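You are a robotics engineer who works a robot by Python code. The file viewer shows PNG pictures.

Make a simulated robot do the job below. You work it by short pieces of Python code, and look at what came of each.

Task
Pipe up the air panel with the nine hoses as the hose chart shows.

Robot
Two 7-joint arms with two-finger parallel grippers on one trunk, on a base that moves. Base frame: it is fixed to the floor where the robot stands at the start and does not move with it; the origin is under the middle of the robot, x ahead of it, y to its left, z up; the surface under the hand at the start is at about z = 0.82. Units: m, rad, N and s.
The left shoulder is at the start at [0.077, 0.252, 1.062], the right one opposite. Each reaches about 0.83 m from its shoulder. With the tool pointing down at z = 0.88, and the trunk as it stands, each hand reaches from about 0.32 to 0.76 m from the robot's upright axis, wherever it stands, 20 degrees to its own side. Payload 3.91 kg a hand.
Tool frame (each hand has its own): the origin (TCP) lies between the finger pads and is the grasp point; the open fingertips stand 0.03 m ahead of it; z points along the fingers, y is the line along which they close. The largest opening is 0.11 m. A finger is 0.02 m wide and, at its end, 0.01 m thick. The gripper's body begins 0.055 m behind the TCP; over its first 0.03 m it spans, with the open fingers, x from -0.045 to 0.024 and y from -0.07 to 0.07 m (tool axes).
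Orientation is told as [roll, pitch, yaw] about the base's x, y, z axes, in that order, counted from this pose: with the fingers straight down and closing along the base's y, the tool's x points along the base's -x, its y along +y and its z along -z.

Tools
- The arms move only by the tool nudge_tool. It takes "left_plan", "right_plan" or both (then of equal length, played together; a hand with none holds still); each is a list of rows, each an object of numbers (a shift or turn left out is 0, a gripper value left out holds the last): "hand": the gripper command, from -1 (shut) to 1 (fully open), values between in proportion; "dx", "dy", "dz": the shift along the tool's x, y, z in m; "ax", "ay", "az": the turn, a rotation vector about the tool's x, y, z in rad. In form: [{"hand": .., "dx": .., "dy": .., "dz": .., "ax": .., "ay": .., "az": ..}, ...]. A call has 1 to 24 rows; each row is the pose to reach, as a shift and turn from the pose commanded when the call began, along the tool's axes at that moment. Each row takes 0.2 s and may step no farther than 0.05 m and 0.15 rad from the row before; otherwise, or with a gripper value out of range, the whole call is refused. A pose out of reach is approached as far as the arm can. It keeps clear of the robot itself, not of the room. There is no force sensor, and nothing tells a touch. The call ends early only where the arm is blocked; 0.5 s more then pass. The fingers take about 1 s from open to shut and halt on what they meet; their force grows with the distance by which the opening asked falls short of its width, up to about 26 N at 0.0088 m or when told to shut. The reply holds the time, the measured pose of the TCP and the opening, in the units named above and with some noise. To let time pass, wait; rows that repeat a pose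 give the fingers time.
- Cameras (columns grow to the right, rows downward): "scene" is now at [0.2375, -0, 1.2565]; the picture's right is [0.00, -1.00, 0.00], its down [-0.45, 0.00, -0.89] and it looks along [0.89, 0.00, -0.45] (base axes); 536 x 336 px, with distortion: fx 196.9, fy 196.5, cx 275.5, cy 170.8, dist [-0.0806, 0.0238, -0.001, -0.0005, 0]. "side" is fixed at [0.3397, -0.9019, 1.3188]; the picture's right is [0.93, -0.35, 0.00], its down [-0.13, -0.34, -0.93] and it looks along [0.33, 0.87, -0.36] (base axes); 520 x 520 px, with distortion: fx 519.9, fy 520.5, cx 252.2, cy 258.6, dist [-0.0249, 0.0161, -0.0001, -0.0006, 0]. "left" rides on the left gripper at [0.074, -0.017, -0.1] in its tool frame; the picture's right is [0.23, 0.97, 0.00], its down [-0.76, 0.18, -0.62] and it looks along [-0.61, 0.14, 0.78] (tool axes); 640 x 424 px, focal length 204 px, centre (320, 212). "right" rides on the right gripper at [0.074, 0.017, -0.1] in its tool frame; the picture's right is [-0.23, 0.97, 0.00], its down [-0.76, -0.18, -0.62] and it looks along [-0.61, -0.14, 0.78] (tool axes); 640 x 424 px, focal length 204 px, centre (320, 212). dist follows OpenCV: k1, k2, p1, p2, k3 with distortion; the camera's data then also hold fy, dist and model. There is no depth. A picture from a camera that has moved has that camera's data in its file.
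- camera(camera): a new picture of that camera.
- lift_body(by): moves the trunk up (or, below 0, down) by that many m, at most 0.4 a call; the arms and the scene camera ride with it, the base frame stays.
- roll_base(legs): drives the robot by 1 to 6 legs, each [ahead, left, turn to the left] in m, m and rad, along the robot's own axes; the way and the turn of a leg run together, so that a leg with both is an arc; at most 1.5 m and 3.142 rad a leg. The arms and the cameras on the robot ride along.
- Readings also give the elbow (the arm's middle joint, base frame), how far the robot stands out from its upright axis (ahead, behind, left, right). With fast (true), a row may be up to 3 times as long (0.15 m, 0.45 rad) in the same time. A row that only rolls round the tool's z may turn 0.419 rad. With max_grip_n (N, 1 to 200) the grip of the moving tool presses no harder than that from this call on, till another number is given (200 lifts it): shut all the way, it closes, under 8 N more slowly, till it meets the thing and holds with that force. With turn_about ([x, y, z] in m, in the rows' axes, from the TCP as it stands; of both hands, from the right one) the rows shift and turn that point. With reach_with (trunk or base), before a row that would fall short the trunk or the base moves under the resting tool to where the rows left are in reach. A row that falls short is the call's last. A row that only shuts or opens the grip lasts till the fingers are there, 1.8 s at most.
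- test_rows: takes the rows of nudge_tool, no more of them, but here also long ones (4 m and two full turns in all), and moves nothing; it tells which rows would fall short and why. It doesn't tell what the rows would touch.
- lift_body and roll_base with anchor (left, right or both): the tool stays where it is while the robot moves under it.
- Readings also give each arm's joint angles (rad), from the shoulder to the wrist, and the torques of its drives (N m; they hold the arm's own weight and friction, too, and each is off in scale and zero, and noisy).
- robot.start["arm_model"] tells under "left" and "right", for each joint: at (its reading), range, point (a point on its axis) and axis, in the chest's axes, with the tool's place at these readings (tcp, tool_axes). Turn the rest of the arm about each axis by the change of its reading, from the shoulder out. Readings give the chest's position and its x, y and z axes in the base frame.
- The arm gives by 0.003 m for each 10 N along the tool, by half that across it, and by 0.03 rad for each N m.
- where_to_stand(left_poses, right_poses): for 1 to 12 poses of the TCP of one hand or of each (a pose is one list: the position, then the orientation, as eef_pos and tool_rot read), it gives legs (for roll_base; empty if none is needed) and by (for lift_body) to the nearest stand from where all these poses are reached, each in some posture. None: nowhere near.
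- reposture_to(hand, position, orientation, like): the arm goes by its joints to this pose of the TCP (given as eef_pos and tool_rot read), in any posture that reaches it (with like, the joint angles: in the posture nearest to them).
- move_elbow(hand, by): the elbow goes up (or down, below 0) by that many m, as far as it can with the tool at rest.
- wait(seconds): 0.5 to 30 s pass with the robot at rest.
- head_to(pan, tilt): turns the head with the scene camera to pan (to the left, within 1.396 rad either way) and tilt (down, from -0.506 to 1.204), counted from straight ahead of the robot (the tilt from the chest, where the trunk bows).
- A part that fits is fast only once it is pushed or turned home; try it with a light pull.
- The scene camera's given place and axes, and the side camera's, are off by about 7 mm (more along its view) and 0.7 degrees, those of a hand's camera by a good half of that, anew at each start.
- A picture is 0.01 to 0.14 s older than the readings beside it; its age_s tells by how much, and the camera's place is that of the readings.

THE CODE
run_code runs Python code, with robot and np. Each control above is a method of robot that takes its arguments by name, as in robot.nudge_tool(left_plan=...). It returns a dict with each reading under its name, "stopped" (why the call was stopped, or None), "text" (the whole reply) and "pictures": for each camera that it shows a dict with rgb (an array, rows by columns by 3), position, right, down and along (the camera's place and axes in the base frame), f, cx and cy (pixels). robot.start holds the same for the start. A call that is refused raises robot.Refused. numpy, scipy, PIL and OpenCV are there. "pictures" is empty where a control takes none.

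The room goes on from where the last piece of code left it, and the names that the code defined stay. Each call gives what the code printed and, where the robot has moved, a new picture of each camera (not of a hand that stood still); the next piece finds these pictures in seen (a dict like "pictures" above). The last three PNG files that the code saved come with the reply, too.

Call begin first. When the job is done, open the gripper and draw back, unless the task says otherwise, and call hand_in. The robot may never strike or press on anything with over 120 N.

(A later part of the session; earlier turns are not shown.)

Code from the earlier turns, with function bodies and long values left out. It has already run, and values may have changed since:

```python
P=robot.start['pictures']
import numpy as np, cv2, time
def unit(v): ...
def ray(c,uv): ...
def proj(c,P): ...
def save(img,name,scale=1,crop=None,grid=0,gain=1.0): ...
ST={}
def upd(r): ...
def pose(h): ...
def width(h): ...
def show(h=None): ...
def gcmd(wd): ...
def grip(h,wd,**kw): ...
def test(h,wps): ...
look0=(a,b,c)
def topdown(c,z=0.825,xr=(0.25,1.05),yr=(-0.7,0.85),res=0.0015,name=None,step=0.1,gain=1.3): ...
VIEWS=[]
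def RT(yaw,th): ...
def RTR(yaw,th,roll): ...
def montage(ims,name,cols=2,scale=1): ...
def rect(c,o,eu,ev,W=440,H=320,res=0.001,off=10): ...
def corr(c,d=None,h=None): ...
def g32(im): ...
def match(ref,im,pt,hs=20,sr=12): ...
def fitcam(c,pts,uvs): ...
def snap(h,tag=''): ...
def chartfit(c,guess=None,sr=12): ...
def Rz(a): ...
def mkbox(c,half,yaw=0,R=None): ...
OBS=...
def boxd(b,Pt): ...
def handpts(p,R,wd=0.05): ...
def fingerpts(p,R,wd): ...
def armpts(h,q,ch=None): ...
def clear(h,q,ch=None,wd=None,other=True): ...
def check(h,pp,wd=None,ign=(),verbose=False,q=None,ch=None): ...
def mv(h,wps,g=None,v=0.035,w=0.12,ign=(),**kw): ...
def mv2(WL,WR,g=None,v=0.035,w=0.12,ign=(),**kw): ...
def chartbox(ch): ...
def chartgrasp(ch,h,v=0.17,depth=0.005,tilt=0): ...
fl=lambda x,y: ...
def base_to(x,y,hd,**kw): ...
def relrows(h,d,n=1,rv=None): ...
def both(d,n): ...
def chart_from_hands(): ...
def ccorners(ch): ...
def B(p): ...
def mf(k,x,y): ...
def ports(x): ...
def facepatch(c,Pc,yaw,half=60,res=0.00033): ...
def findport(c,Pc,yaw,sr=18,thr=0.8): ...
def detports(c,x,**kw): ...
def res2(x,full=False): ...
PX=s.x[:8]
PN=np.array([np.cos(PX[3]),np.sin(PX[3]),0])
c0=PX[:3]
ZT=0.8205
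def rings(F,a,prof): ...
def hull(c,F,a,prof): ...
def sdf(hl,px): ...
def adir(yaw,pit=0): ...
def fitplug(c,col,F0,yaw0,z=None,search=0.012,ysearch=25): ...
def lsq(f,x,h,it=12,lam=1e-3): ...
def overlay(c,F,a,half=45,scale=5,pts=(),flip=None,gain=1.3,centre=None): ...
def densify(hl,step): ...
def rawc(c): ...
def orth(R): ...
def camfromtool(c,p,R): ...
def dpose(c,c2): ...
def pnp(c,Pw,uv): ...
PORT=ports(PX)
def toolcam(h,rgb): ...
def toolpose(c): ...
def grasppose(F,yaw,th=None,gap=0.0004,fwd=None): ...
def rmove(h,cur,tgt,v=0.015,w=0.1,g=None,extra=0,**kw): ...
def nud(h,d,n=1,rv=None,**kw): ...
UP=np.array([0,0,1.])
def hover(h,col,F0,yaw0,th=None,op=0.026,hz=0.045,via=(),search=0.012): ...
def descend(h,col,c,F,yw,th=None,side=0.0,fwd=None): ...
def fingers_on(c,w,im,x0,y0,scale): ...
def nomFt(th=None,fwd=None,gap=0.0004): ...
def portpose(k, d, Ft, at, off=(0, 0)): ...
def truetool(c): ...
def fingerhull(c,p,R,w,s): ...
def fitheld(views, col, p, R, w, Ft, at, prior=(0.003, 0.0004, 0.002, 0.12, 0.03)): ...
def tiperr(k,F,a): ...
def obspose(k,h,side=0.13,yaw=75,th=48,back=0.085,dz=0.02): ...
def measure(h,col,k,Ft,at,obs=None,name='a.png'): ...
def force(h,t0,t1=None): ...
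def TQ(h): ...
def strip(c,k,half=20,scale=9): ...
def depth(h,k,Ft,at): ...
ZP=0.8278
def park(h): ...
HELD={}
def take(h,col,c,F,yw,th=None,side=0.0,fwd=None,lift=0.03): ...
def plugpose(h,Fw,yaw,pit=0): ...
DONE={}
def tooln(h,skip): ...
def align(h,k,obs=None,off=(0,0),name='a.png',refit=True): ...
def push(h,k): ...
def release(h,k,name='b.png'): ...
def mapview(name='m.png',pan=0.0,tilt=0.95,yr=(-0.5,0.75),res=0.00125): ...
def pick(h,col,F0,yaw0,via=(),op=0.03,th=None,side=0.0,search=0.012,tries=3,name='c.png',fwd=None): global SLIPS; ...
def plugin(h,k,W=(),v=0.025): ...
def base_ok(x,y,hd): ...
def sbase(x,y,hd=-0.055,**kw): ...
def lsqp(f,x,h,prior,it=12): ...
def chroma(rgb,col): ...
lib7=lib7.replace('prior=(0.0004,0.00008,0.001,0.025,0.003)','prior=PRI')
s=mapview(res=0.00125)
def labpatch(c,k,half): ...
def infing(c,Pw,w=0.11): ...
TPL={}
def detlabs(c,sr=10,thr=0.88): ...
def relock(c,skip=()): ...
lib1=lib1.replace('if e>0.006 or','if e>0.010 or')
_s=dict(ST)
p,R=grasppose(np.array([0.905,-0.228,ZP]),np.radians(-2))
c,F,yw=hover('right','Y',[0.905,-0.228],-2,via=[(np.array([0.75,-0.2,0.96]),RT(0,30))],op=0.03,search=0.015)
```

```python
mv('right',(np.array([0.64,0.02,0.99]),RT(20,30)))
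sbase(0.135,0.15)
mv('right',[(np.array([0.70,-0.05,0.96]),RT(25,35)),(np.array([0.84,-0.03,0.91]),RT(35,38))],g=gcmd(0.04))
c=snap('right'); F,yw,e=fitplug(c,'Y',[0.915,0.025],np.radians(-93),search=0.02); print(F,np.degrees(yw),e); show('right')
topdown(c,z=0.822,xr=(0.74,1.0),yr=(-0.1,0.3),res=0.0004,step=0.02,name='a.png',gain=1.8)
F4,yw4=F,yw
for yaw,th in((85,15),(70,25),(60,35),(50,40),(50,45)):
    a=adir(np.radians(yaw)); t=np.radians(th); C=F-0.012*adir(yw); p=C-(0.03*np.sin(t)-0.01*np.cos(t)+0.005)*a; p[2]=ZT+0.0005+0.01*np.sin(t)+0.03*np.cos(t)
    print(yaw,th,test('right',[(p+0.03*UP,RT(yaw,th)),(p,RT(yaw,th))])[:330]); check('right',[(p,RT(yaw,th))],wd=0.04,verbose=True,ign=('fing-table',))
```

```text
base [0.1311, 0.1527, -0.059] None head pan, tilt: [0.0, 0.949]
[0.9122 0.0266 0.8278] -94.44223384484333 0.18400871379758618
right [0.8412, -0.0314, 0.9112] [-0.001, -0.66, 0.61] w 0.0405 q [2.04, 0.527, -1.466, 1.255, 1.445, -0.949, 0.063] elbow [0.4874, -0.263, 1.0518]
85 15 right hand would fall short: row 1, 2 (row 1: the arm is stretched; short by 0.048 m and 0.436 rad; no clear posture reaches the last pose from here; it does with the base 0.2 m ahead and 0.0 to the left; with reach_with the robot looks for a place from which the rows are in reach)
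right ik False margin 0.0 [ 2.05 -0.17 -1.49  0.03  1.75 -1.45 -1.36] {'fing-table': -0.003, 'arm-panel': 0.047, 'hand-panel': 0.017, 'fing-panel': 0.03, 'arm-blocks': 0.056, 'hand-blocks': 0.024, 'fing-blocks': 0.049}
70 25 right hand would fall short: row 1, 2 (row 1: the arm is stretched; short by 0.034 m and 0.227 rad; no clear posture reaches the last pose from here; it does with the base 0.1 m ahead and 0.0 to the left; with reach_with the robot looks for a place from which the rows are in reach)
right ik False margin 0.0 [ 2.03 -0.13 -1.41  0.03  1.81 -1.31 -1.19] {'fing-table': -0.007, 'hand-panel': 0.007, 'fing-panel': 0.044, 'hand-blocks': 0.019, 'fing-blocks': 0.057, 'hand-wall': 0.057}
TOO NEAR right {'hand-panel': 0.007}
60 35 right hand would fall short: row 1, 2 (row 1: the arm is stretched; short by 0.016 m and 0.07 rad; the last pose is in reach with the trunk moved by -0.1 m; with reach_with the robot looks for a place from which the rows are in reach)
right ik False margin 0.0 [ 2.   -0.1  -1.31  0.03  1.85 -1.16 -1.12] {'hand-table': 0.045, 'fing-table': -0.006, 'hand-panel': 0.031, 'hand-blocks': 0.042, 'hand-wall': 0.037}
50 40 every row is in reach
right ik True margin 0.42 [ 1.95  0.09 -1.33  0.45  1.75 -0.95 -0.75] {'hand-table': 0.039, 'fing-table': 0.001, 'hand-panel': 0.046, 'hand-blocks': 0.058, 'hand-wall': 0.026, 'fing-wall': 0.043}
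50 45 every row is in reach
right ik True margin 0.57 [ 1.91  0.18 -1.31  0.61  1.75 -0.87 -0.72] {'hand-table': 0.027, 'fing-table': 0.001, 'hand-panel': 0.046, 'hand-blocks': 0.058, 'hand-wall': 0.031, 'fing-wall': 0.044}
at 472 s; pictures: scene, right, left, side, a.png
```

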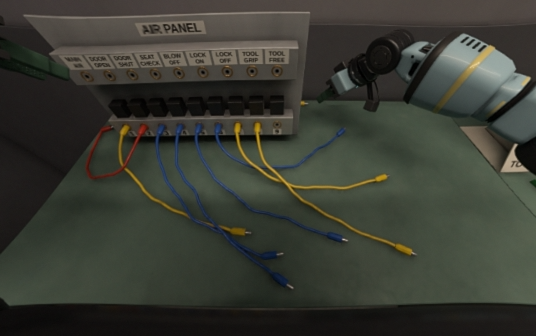

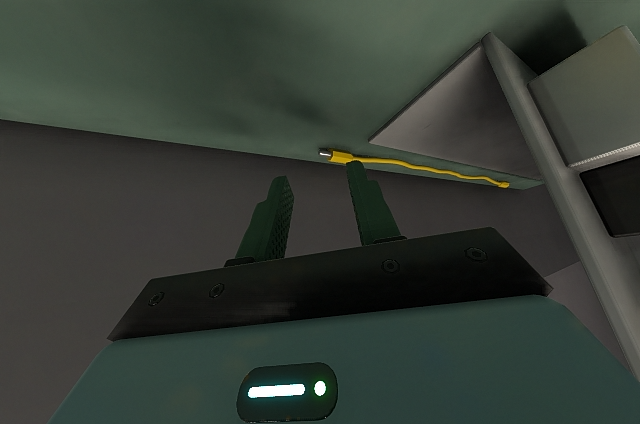

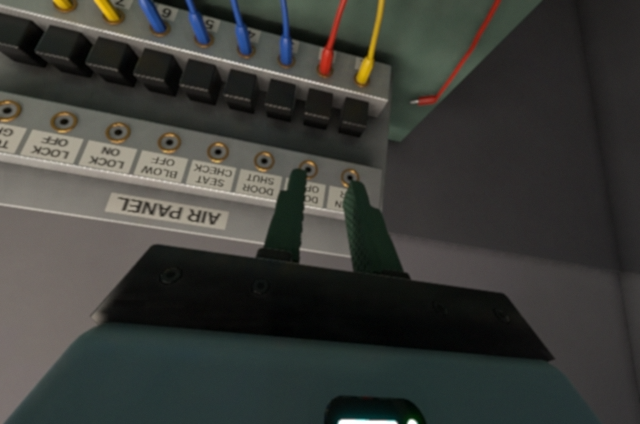

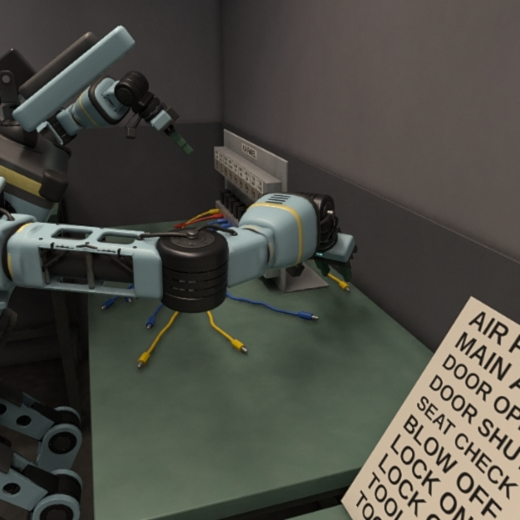

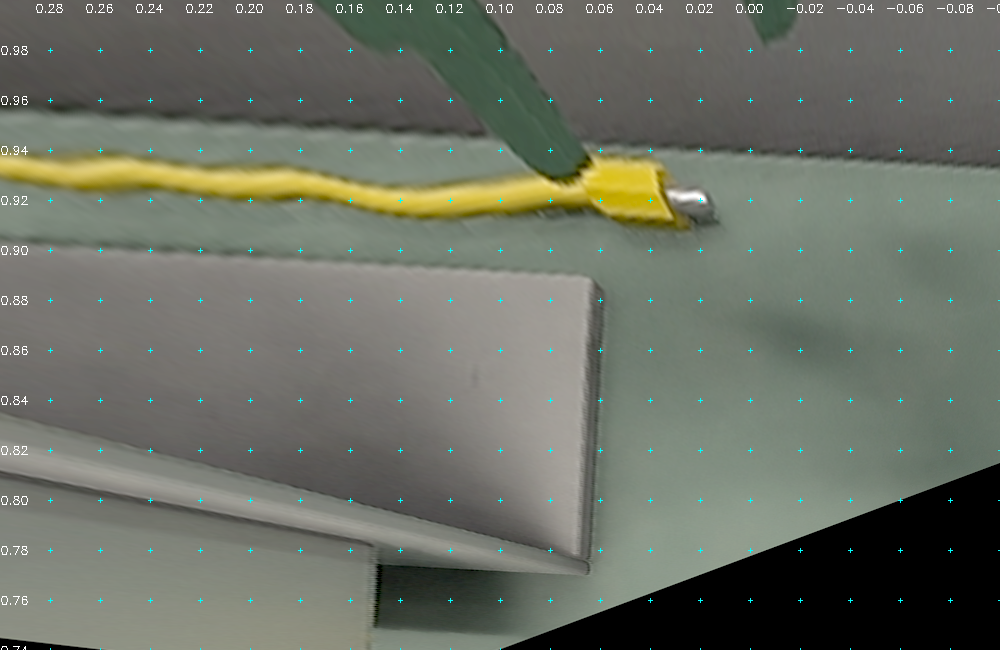

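```python
OBS['panel']=mkbox(c0+0.043*PN+[0,0,0.085],[0.006,0.267,0.155],PX[3]); OBS['foot']=mkbox(c0+0.097*PN+[0,0,-0.0675],[0.056,0.267,0.003],PX[3])
def linez(c,uvs):
    rs=[ray(c,u) for u in uvs]; return rs[0][0],unit(np.cross(rs[0][1],rs[1][1]))
def meet(L):
    A=np.array([n for o,n in L]); b=np.array([n@o for o,n in L]); return np.linalg.solve(np.r_[A,[[0,1.,0]]],np.r_[b,0.0])
print('dado line at y=0',meet([linez(corr(dict(P['side'],h='side')),[(290,175),(519,313)]),linez(s,[(350,29),(500,37)]) if False else linez(corr(dict(look0[2],h='scene')),[(565/2,43/2),(900/2,60/2)])]))
print('dado line at y=0',meet([linez(corr(dict(P['side'],h='side')),[(290,175),(519,313)]),linez([v for v in VIEWS if v['h']=='right' and abs(v['tp'][1]+0.1215)<0.003][0],[(0,304),(140,287)])]))
yaw,th=50,43; a=adir(np.radians(yaw)); t=np.radians(th); C=F4-0.010*adir(yw4); p=C-(0.03*np.sin(t)-0.01*np.cos(t)+0.002)*a; p[2]=ZT+0.0007+0.01*np.sin(t)+0.03*np.cos(t); R=RT(yaw,th)
check('right',[(p,R)],wd=0.036,verbose=True,ign=('fing-table',))
mv('right',(p+0.03*UP,R),g=gcmd(0.036),v=0.02); c=snap('right'); F,yw,e=fitplug(c,'Y',F4,yw4,search=0.006,ysearch=10); print(F,np.degrees(yw),e)
save(overlay(c,F,adir(yw),half=60,scale=4,gain=1.8),'a.png'); print(ST['right_joint torques'])
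```

```text
dado line at y=0 [0.7754 0.     1.0901]
dado line at y=0 [0.8196 0.     1.0623]
right ik True margin 0.49 [ 1.93  0.14 -1.31  0.52  1.76 -0.91 -0.74] {'hand-table': 0.032, 'fing-table': 0.001, 'hand-panel': 0.041, 'hand-blocks': 0.059, 'hand-wall': 0.027, 'fing-wall': 0.043, 'hand-foot': 0.053, 'fing-foot': 0.004}
TOO NEAR right {'fing-foot': 0.004}
[0.9083 0.0243 0.8278] -96.40093548667949 0.2522846824712011
[23.51, 0.58, 4.52, 3.24, 0.11, 0.58, -0.03]
at 474 s; pictures: scene, right, side, a.png
```

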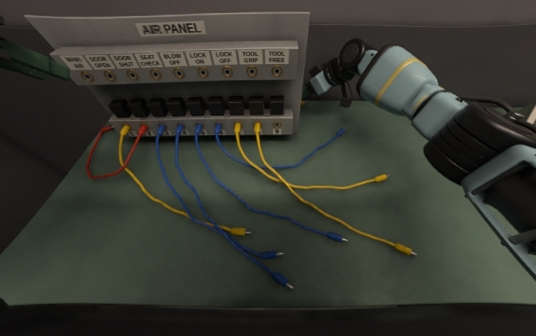

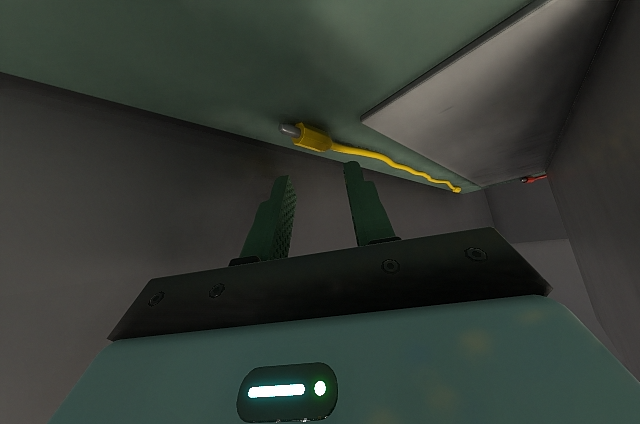

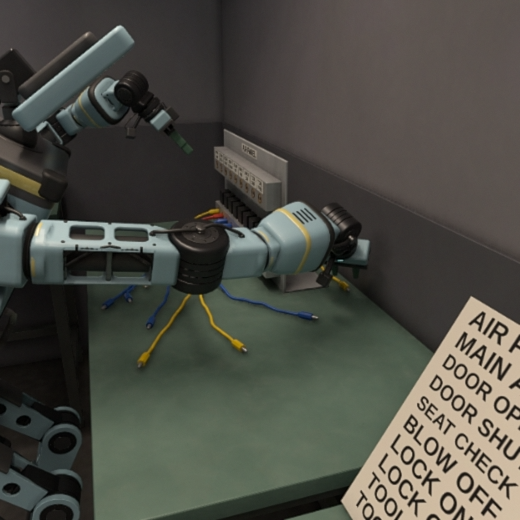

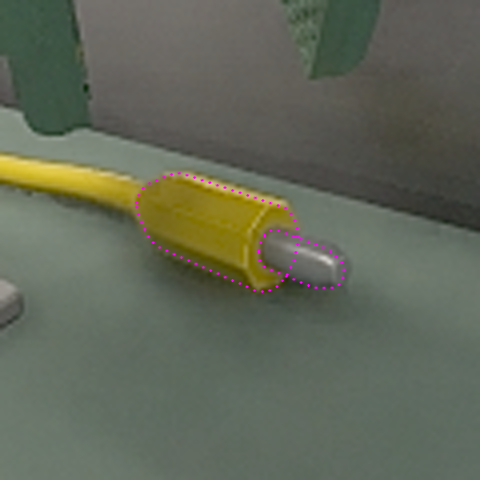

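```python
F=(F+F4)/2; C=F-0.010*adir(yw4); p=C-(0.03*np.sin(t)-0.01*np.cos(t)+0.002)*a; p[2]=ZT+0.0007+0.01*np.sin(t)+0.03*np.cos(t)
t0=TQ('right'); rmove('right',toolpose(c),(p,R),v=0.008); c1=snap('right'); print(toolpose(c1)[0]-p,TQ('right')-t0)
print(grip('right',0.0)); upd(robot.wait(seconds=0.5)); c2=snap('right')
nud('right',[-0.004,-0.02,0.008],3); nud('right',[-0.012,-0.06,0.008],4); print(width('right')); c3=snap('right')
montage([save(c_,None,3,(260,110,400,230),gain=1.8)[::-1,::-1] for c_ in(c1,c2,c3)],'a.png',3)
```

```text
[-0.0011  0.0017  0.0007] [-0.63  0.33 -0.19 -0.19  0.   -0.03 -0.03]
0.013
0.0127
at 479 s; pictures: scene, right, side, a.png
```

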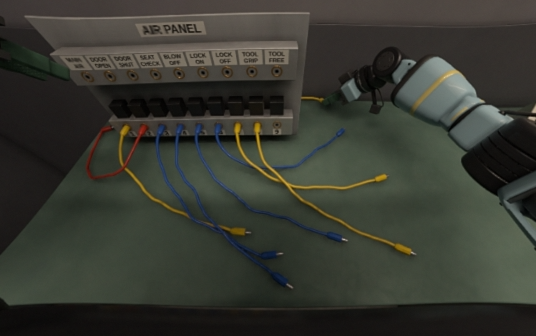

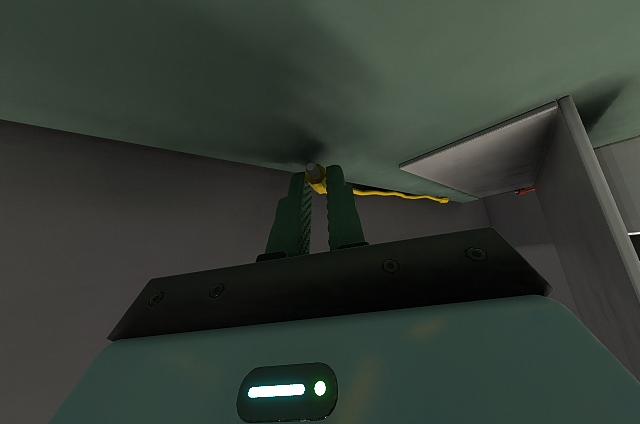

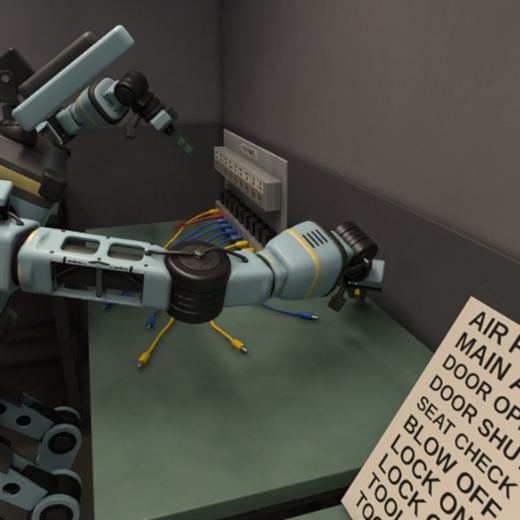

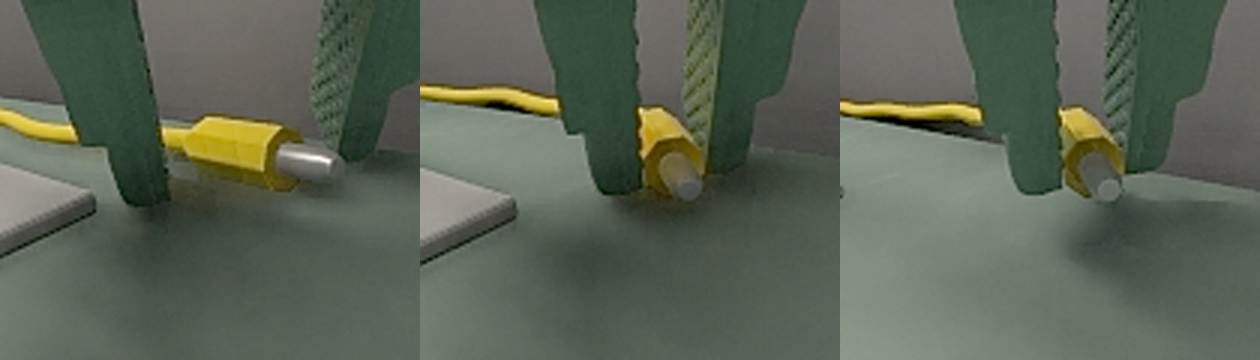

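```python
z=pose('right')[0][2]
mv('right',[(np.array([0.865,-0.17,z]),RT(48,43)),(np.array([0.81,-0.29,z]),RT(35,43))],v=0.02,ign=()); print(width('right')); s1=snap('side')
mv('right',[(np.array([0.68,-0.345,z]),RT(15,40)),(np.array([0.53,-0.35,z]),RT(5,35))],v=0.02); print(width('right'))
s2=snap('side'); montage([s1,s2],'a.png')
```

```text
0.0127
0.0127
at 487 s; pictures: scene, right, side, a.png
```

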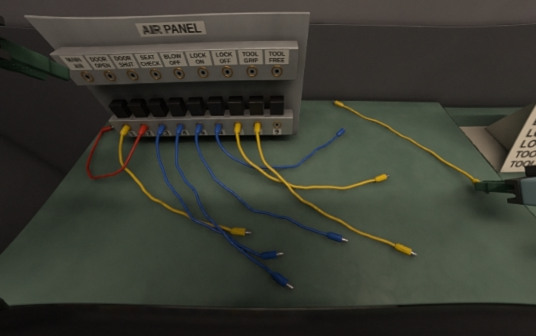

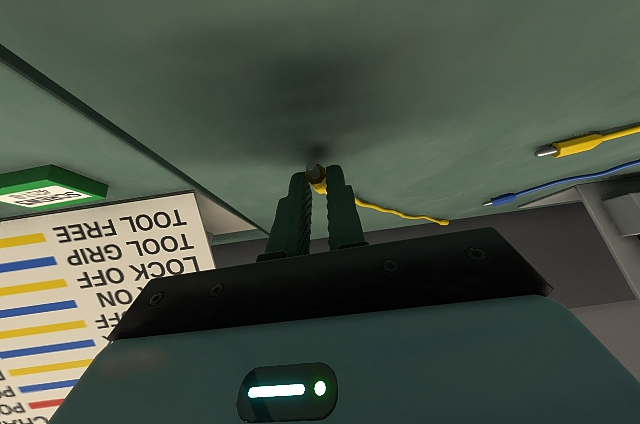

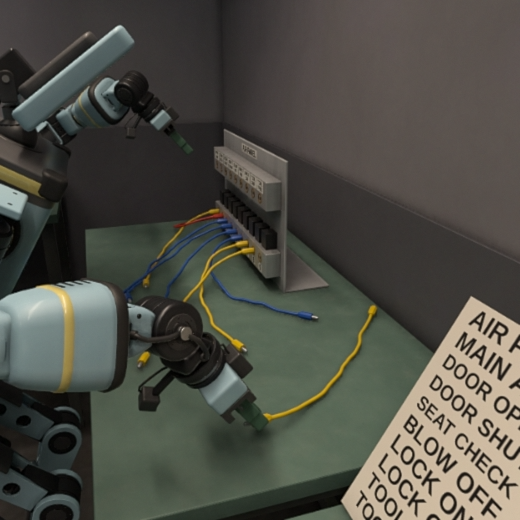

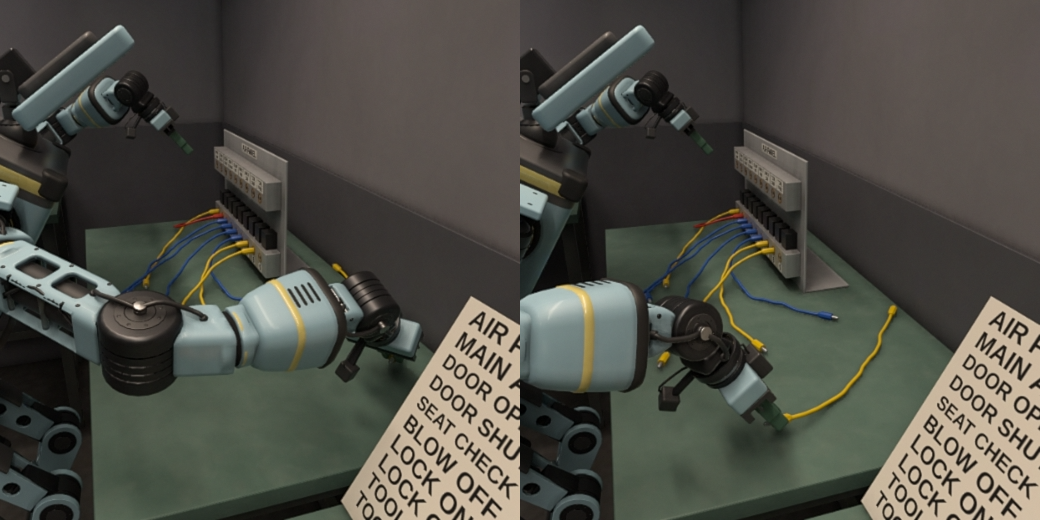

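```python
mv('right',[(np.array([0.45,-0.35,z]),RT(5,35))],v=0.02); nud('right',[0,0,-0.009],2); grip('right',0.035); nud('right',[0,0,0.05],3)
mv('right',(np.array([0.55,-0.30,1.03]),RT(20,35)))
s=mapview(res=0.001)
```

```text
at 493 s; pictures: scene, right, side, m.png
```

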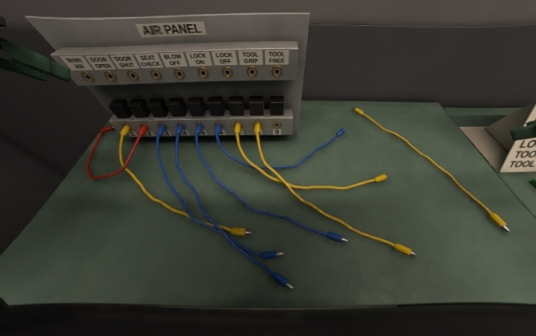

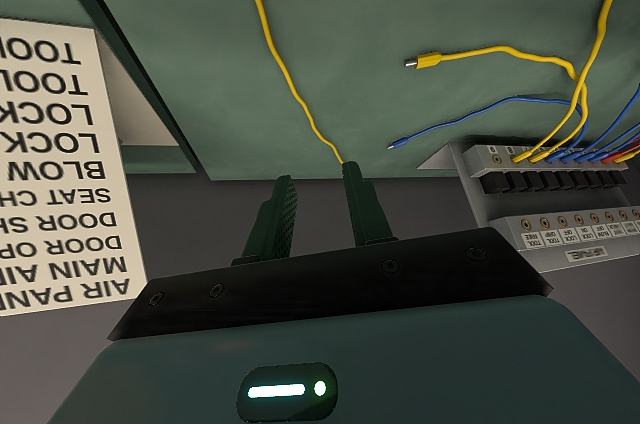

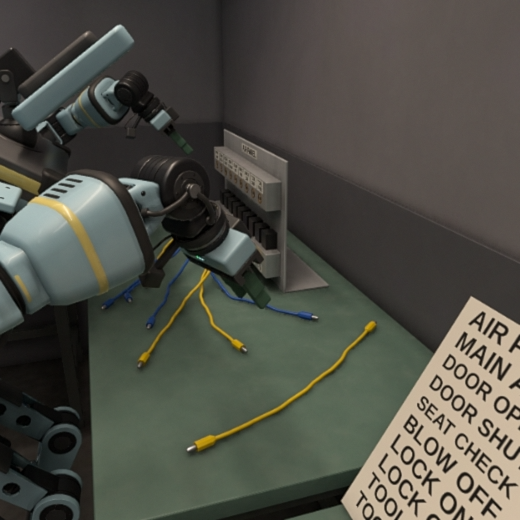

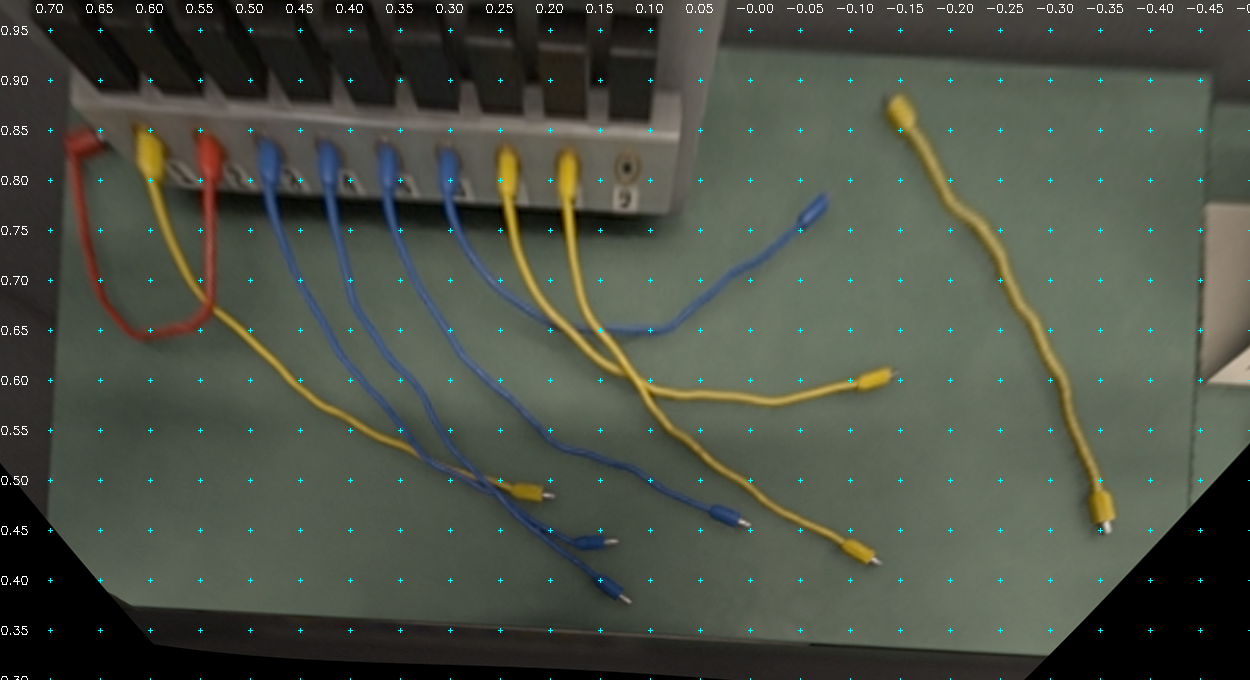

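```python
pick('right','Y',[0.873,-0.143],30,via=[(np.array([0.75,-0.2,0.96]),RT(25,30))],op=0.03,search=0.015)
plugin('right',8,[plugpose('right',[0.83,-0.12,0.95],30),plugpose('right',[0.72,-0.02,0.97],40),plugpose('right',[0.66,0.09,0.93],25)])
```

```text
plug [ 0.8737 -0.1431  0.8278] 35.2 err 0.18 q [ 1.852  0.569 -1.056  1.056  1.288 -1.251 -0.206]
plug [ 0.8694 -0.1457  0.8278] 35.0 err 0.11
at [-0.0004  0.0013  0.0021] [0.0001 0.0011 0.0006] dtorque [ 0.22 -0.15 -0.17 -0.26 -0.08  0.07 -0.06]
width 0.0127 0.0126
by the table [-0.4 -1.8]
own fit [-0.7 -0.  -1.2 -1.3 -0. ] 0.13 [95]
own fit [-0.1 -0.  -1.9 -0.2 -0. ] 0.1 [105]
tip mm (in,right,up) [-9.9  1.9 -0.2] lock (0, 2)
tip mm (in,right,up) [-4.8 -0.2  0.2] lock (0, 2)
HOME ['0.0:-4.8/0N', '3.0:-1.9/-0N', '6.0:0.6/1N', '9.0:2.5/1N', '12.0:6.5/3N', '15.0:8.6/4N', '18.0:9.7/7N', '21.0:10.9/11N', '24.0:11.3/15N', '27.0:15.3/15N', '30.0:14.9/20N', '20.8:14.9/2N', '19.3:15.0/-1N', '17.8:15.2/-6N'] side [ 0. -0.] w 0.0126
at 517 s; pictures: scene, right, side, c.png, a.png, b.png
```

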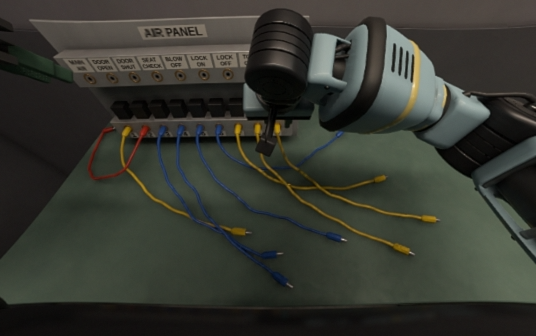

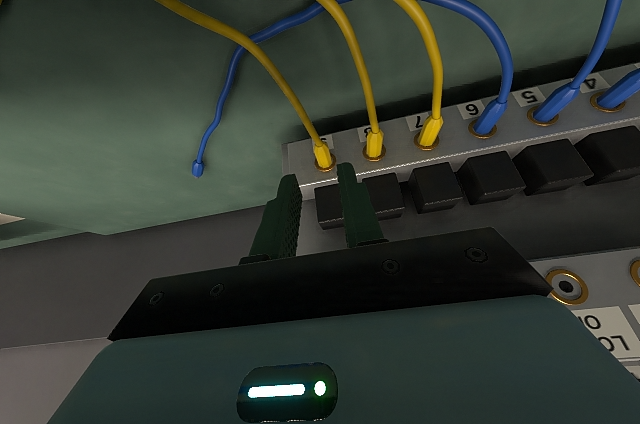

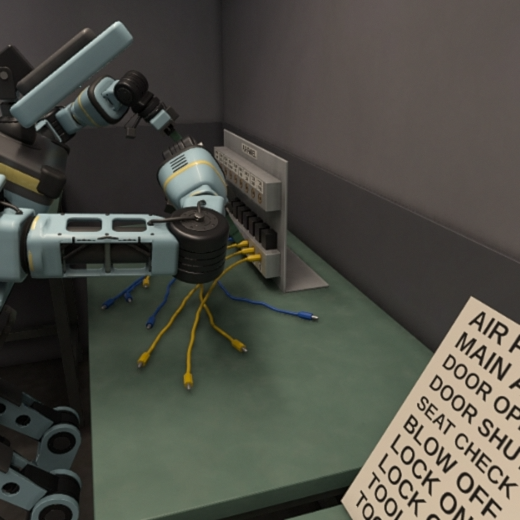

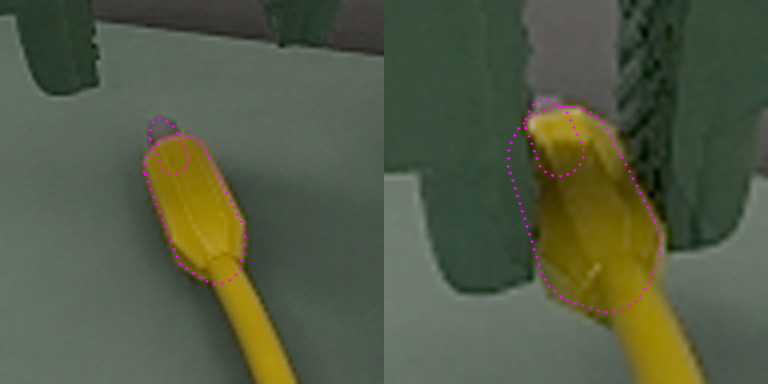

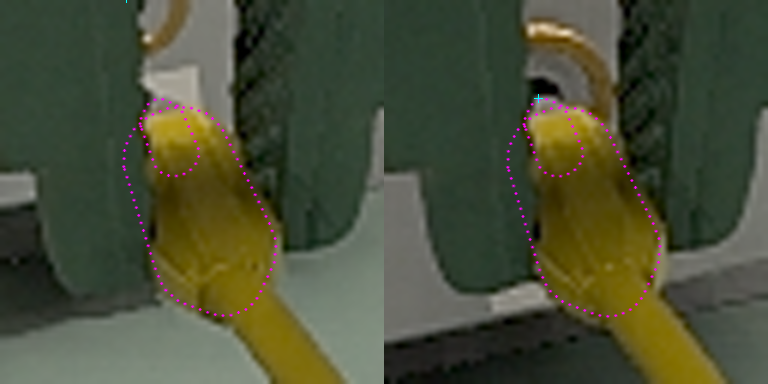

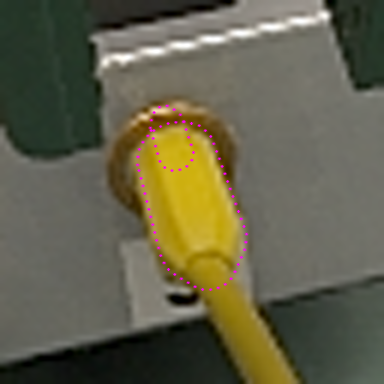

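```python
park('right'); mv('left',(B([0.47,0.33,1.08]),RT(-25,35)))
sbase(0.06,-0.08)
s=mapview(res=0.001,yr=(-0.45,0.55),pan=0.2)
```

```text
base [0.063, -0.085, -0.058] None head pan, tilt: [0.0, 0.949]
at 525 s; pictures: scene, right, left, side, m.png
```

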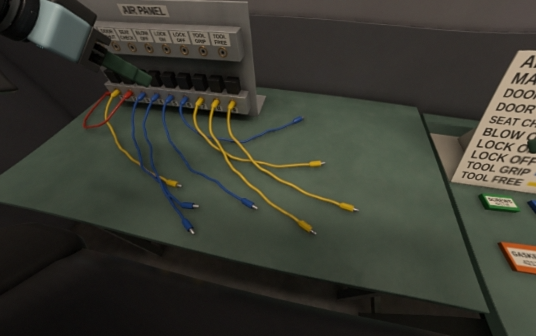

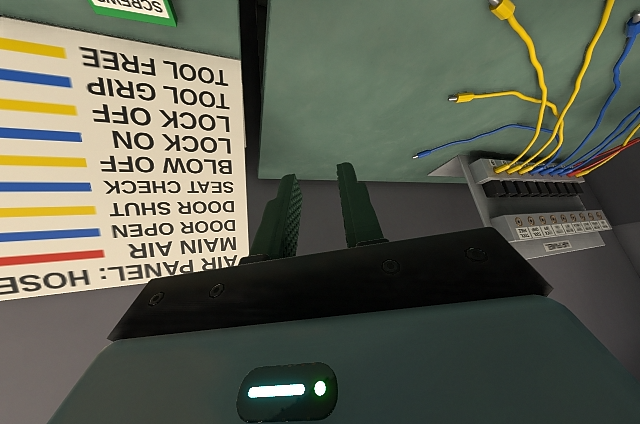

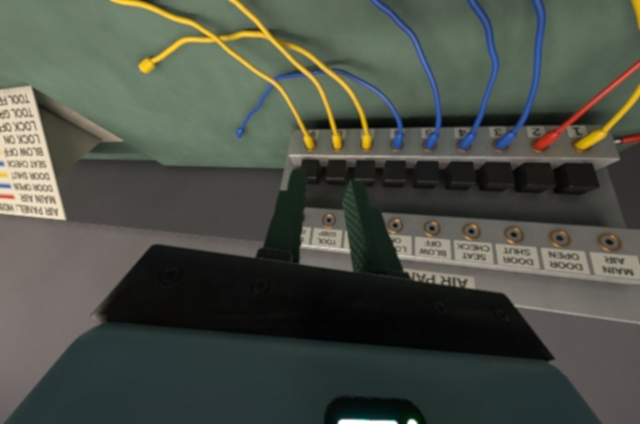

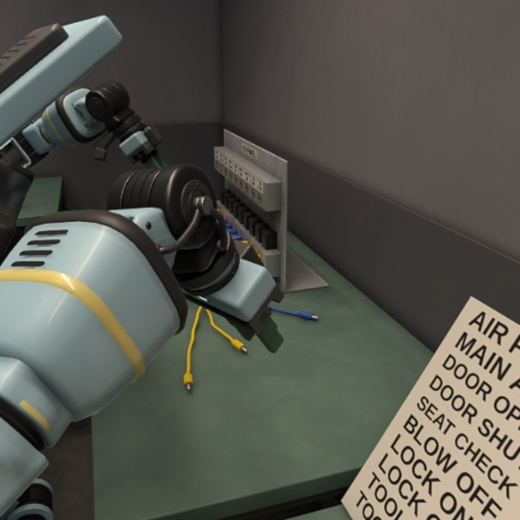

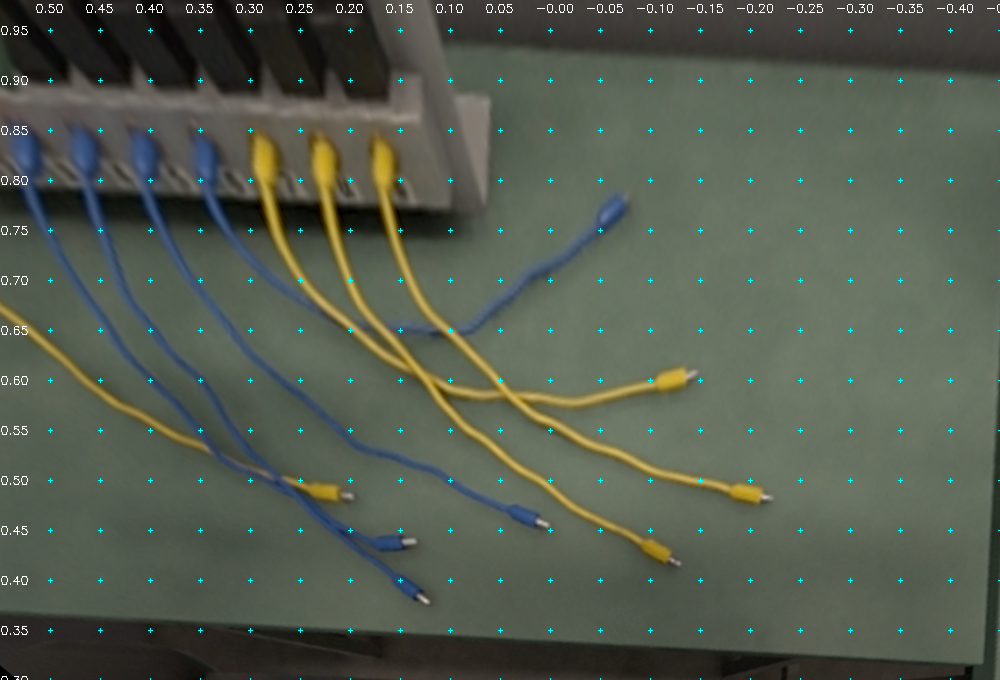

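```python
pick('left','Y',[0.483,-0.209],-101,via=[(np.array([0.52,0.0,1.0]),RT(-70,30)),(np.array([0.50,-0.14,0.94]),RT(-95,30))],op=0.03)
mv('left',[plugpose('left',[0.51,-0.16,0.95],-85),plugpose('left',[0.55,-0.02,1.02],-50),plugpose('left',[0.59,0.14,1.04],-15),portpose(15,0.07,*HELD['left'][1:3])],v=0.025,w=0.1); print(width('left'))
mv('right',(B([0.40,-0.42,1.0]),RT(25,35)))
save(snap('side'),'a.png',3,(120,100,400,380),gain=1.2)
```

```text
plug [ 0.4793 -0.2074  0.8278] -100.7 err 0.1 q [ 2.138  0.305 -1.649  1.829  1.686 -0.983 -0.227]
plug [ 0.4805 -0.2037  0.8278] -101.2 err 0.13
at [-0.0012  0.0005  0.0031] [0.0004 0.0014 0.0018] dtorque [-0.22  0.9  -0.39  0.39 -0.16  0.21 -0.04]
width 0.0126 0.0126
by the table [ 0.4 -2.9]
own fit [ 0.5 -0.2 -0.2 -3.4 -0.3] 0.21 [84]
0.0126
at 540 s; pictures: scene, right, left, side, c.png, a.png
```

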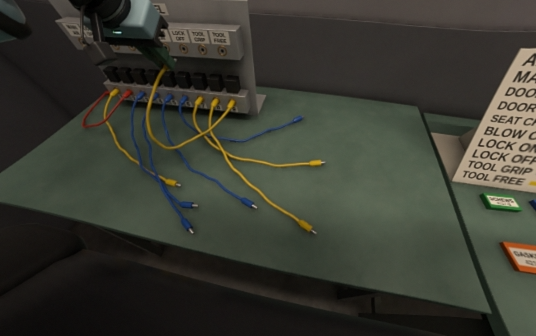

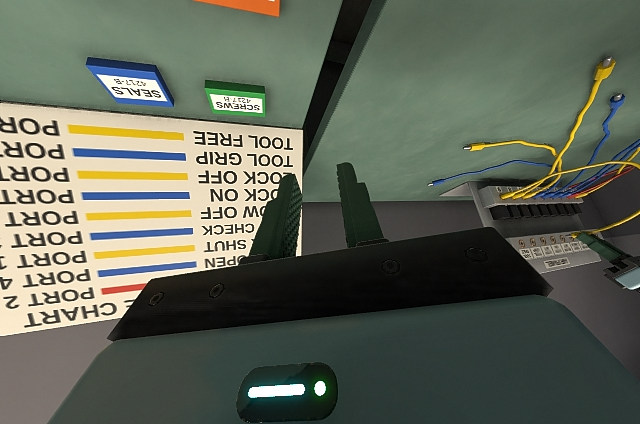

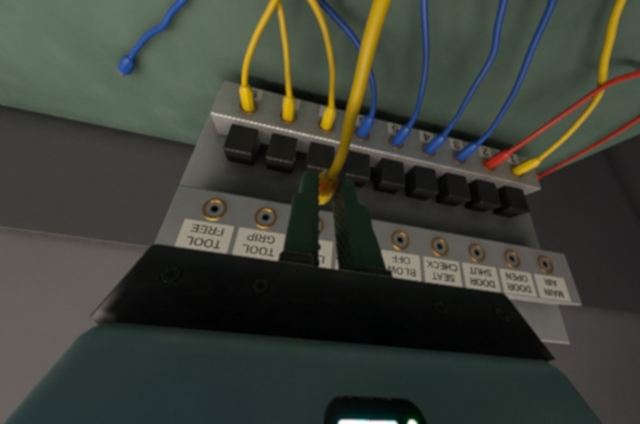

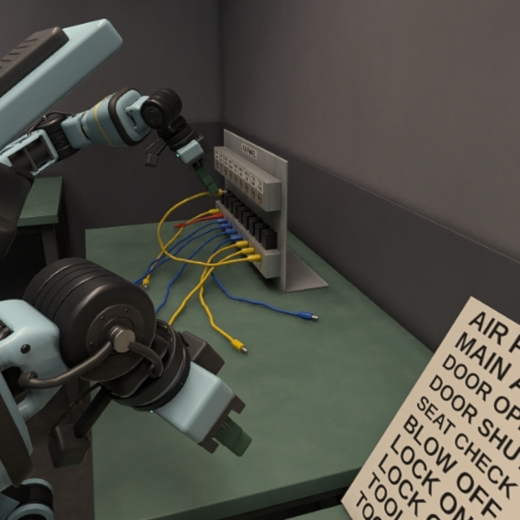

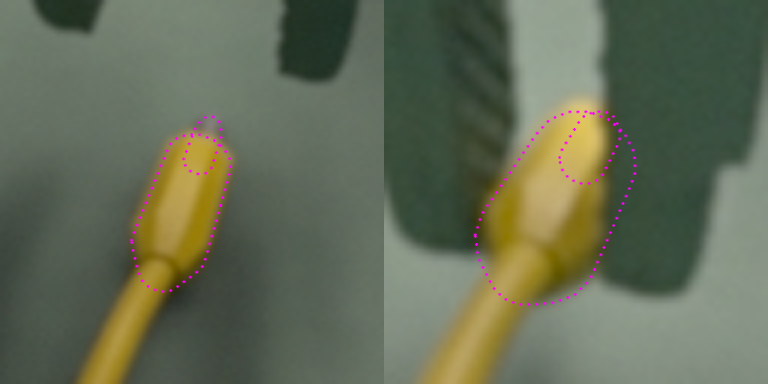

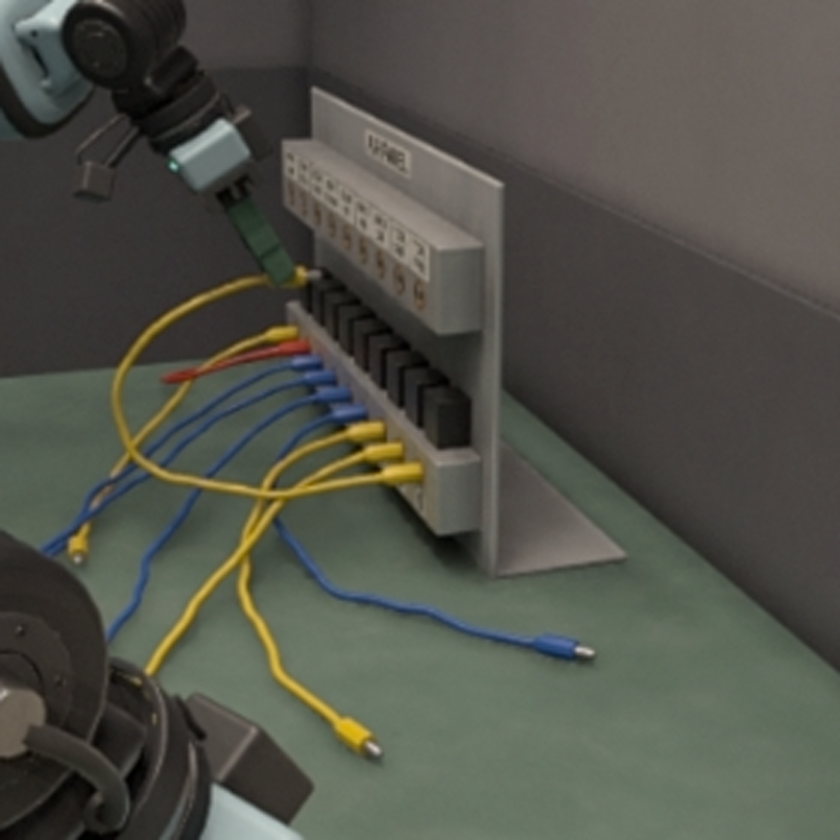

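```python
def chroma(rgb,col):
    f=rgb.astype(np.float32); s=f.sum(2)+12; R,G,B_=f[...,0],f[...,1],f[...,2]
    if col=='Y': return np.clip(((R-B_)/s-0.06)/0.24,0,1)
    if col=='B': return np.clip(((B_-R)/s-0.045)/0.20,0,1)
    return np.clip(((R-G)/s-0.02)/0.33,0,1)
plugin('left',15)
```

```text
own fit [0.  0.  0.5 0.2 0. ] 0.17 [78]
tip mm (in,right,up) [-11.6   1.   -0.4] lock (7, 0)
tip mm (in,right,up) [-4.2 -0.8  0.3] lock (7, 0)
tip mm (in,right,up) [-4.6 -0.5  0.2]
MISSED ['0.0:-4.6/0N', '3.0:-2.4/2N', '6.0:-1.0/3N', '9.0:2.3/4N', '12.0:3.3/7N']
at 546 s; pictures: scene, left, side, a.png
```

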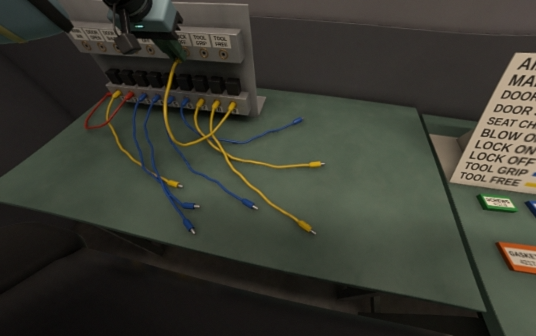

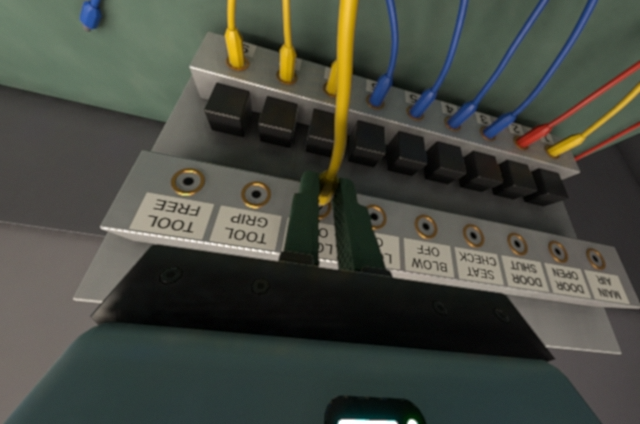

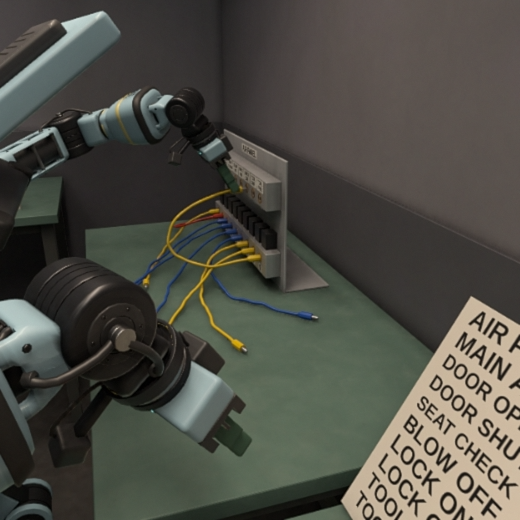

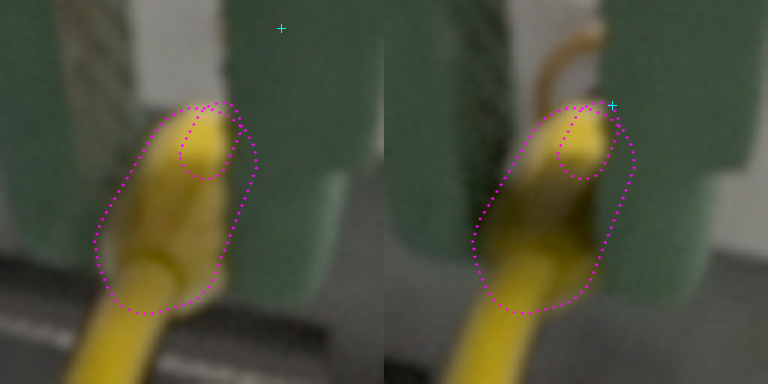

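```python
mv('right',[(np.array([0.55,-0.2,1.05]),RT(40,40)),obspose(15,'right',side=0.17,back=0.095)],g=gcmd(0.09))
col,Ft,an,F2,a2=HELD['left']; cl=relock(snap('left'),skip=tuple(DONE)+(15,)); cr=relock(snap('right'),skip=tuple(DONE)+(15,)); cur=truetool(cl)
print(1000*tiperr(15,cur[0]+cur[1]@F2,cur[1]@a2),cr['lock'])
u=proj(cr,PORT[15]-0.015*PN)
montage([overlay(cr,cur[0]+cur[1]@F2,cur[1]@a2,half=28,scale=9,pts=[PORT[15]],gain=1.5,centre=PORT[15]-0.015*PN),save(cr,None,9,(int(u[0]-28),int(u[1]-28),int(u[0]-28)+56,int(u[1]-28)+56),gain=1.5)[::-1,::-1]],'a.png')
```

```text
[-3.5812 -0.1974 -1.5557] ((1, 0), array([ 0.0001, -0.0005,  0.    ,  0.0019,  0.0003,  0.0003]), 0.0650396252555178)
at 551 s; pictures: scene, right, side, a.png
```

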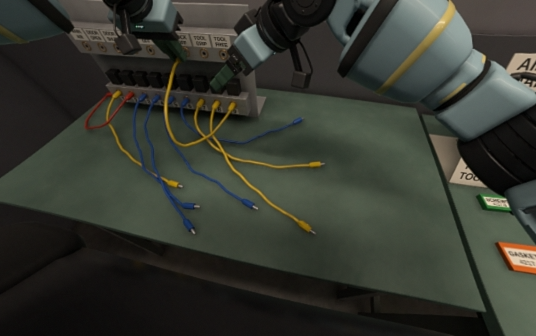

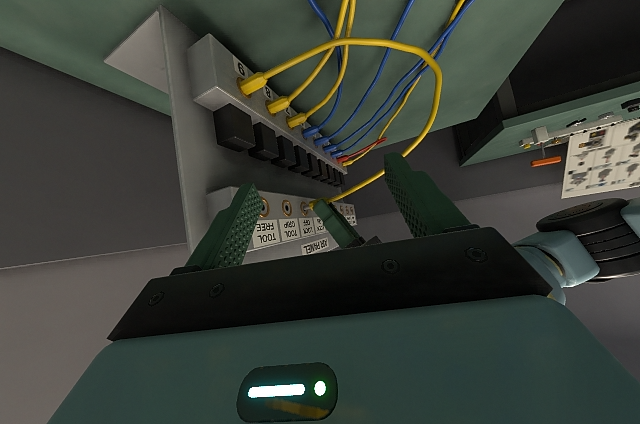

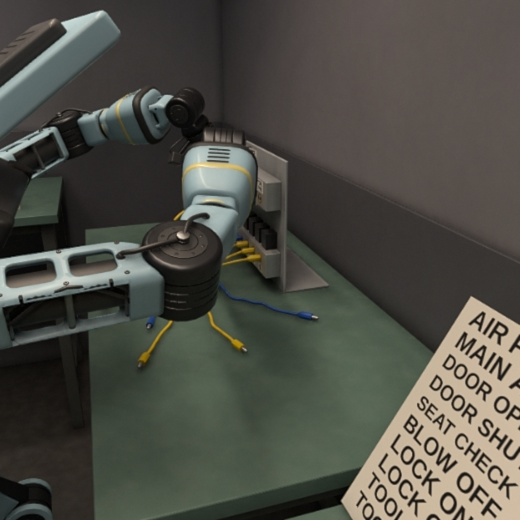

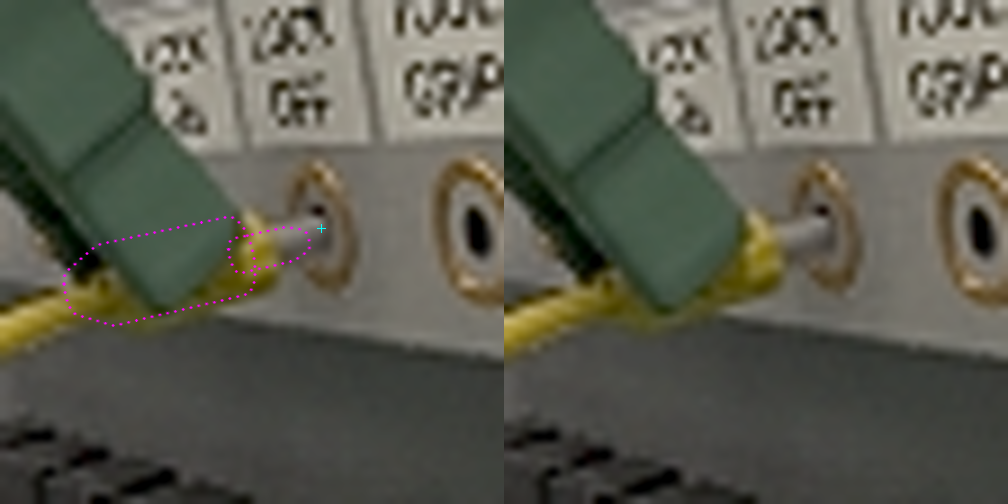

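```python
lib7=lib7.replace("if e[0]<3.5 and lag>3.0","if e[0]<3.2 and lag>6.0").replace("if e[0]>10.5 and lag>8 and e[0]-prev<0.6 and f[0]>14","if e[0]>9.0 and lag>8.5 and e[0]-prev<0.7 and f[0]>18")
_d=dict(DONE); exec(lib7); DONE.update(_d); open('lib7.py','w').write(lib7)
HELD['left']=(col,Ft,an,F2+0.003*a2,a2); nud('left',0.001*UP-0.001*PN,1)
ok=push('left',15)
if ok:
    release('left',15); cr=relock(snap('right'),skip=tuple(DONE)); save(overlay(cr,PORT[15],PN,half=28,scale=9,gain=1.5),'a.png')
```

```text
NOT HOME ['0.0:-1.1/0N', '3.0:0.2/1N', '6.0:2.4/5N', '9.0:4.9/5N', '12.0:5.8/9N', '15.0:7.2/13N', '18.0:9.7/15N', '21.0:11.5/17N', '24.0:12.4/22N', '27.0:13.6/26N', '30.0:16.2/29N', '33.0:18.2/29N', '36.0:19.6/37N', '21.7:19.5/1N'] side [-0.1  1.3] w 0.0124
at 558 s; pictures: scene, left, side
```

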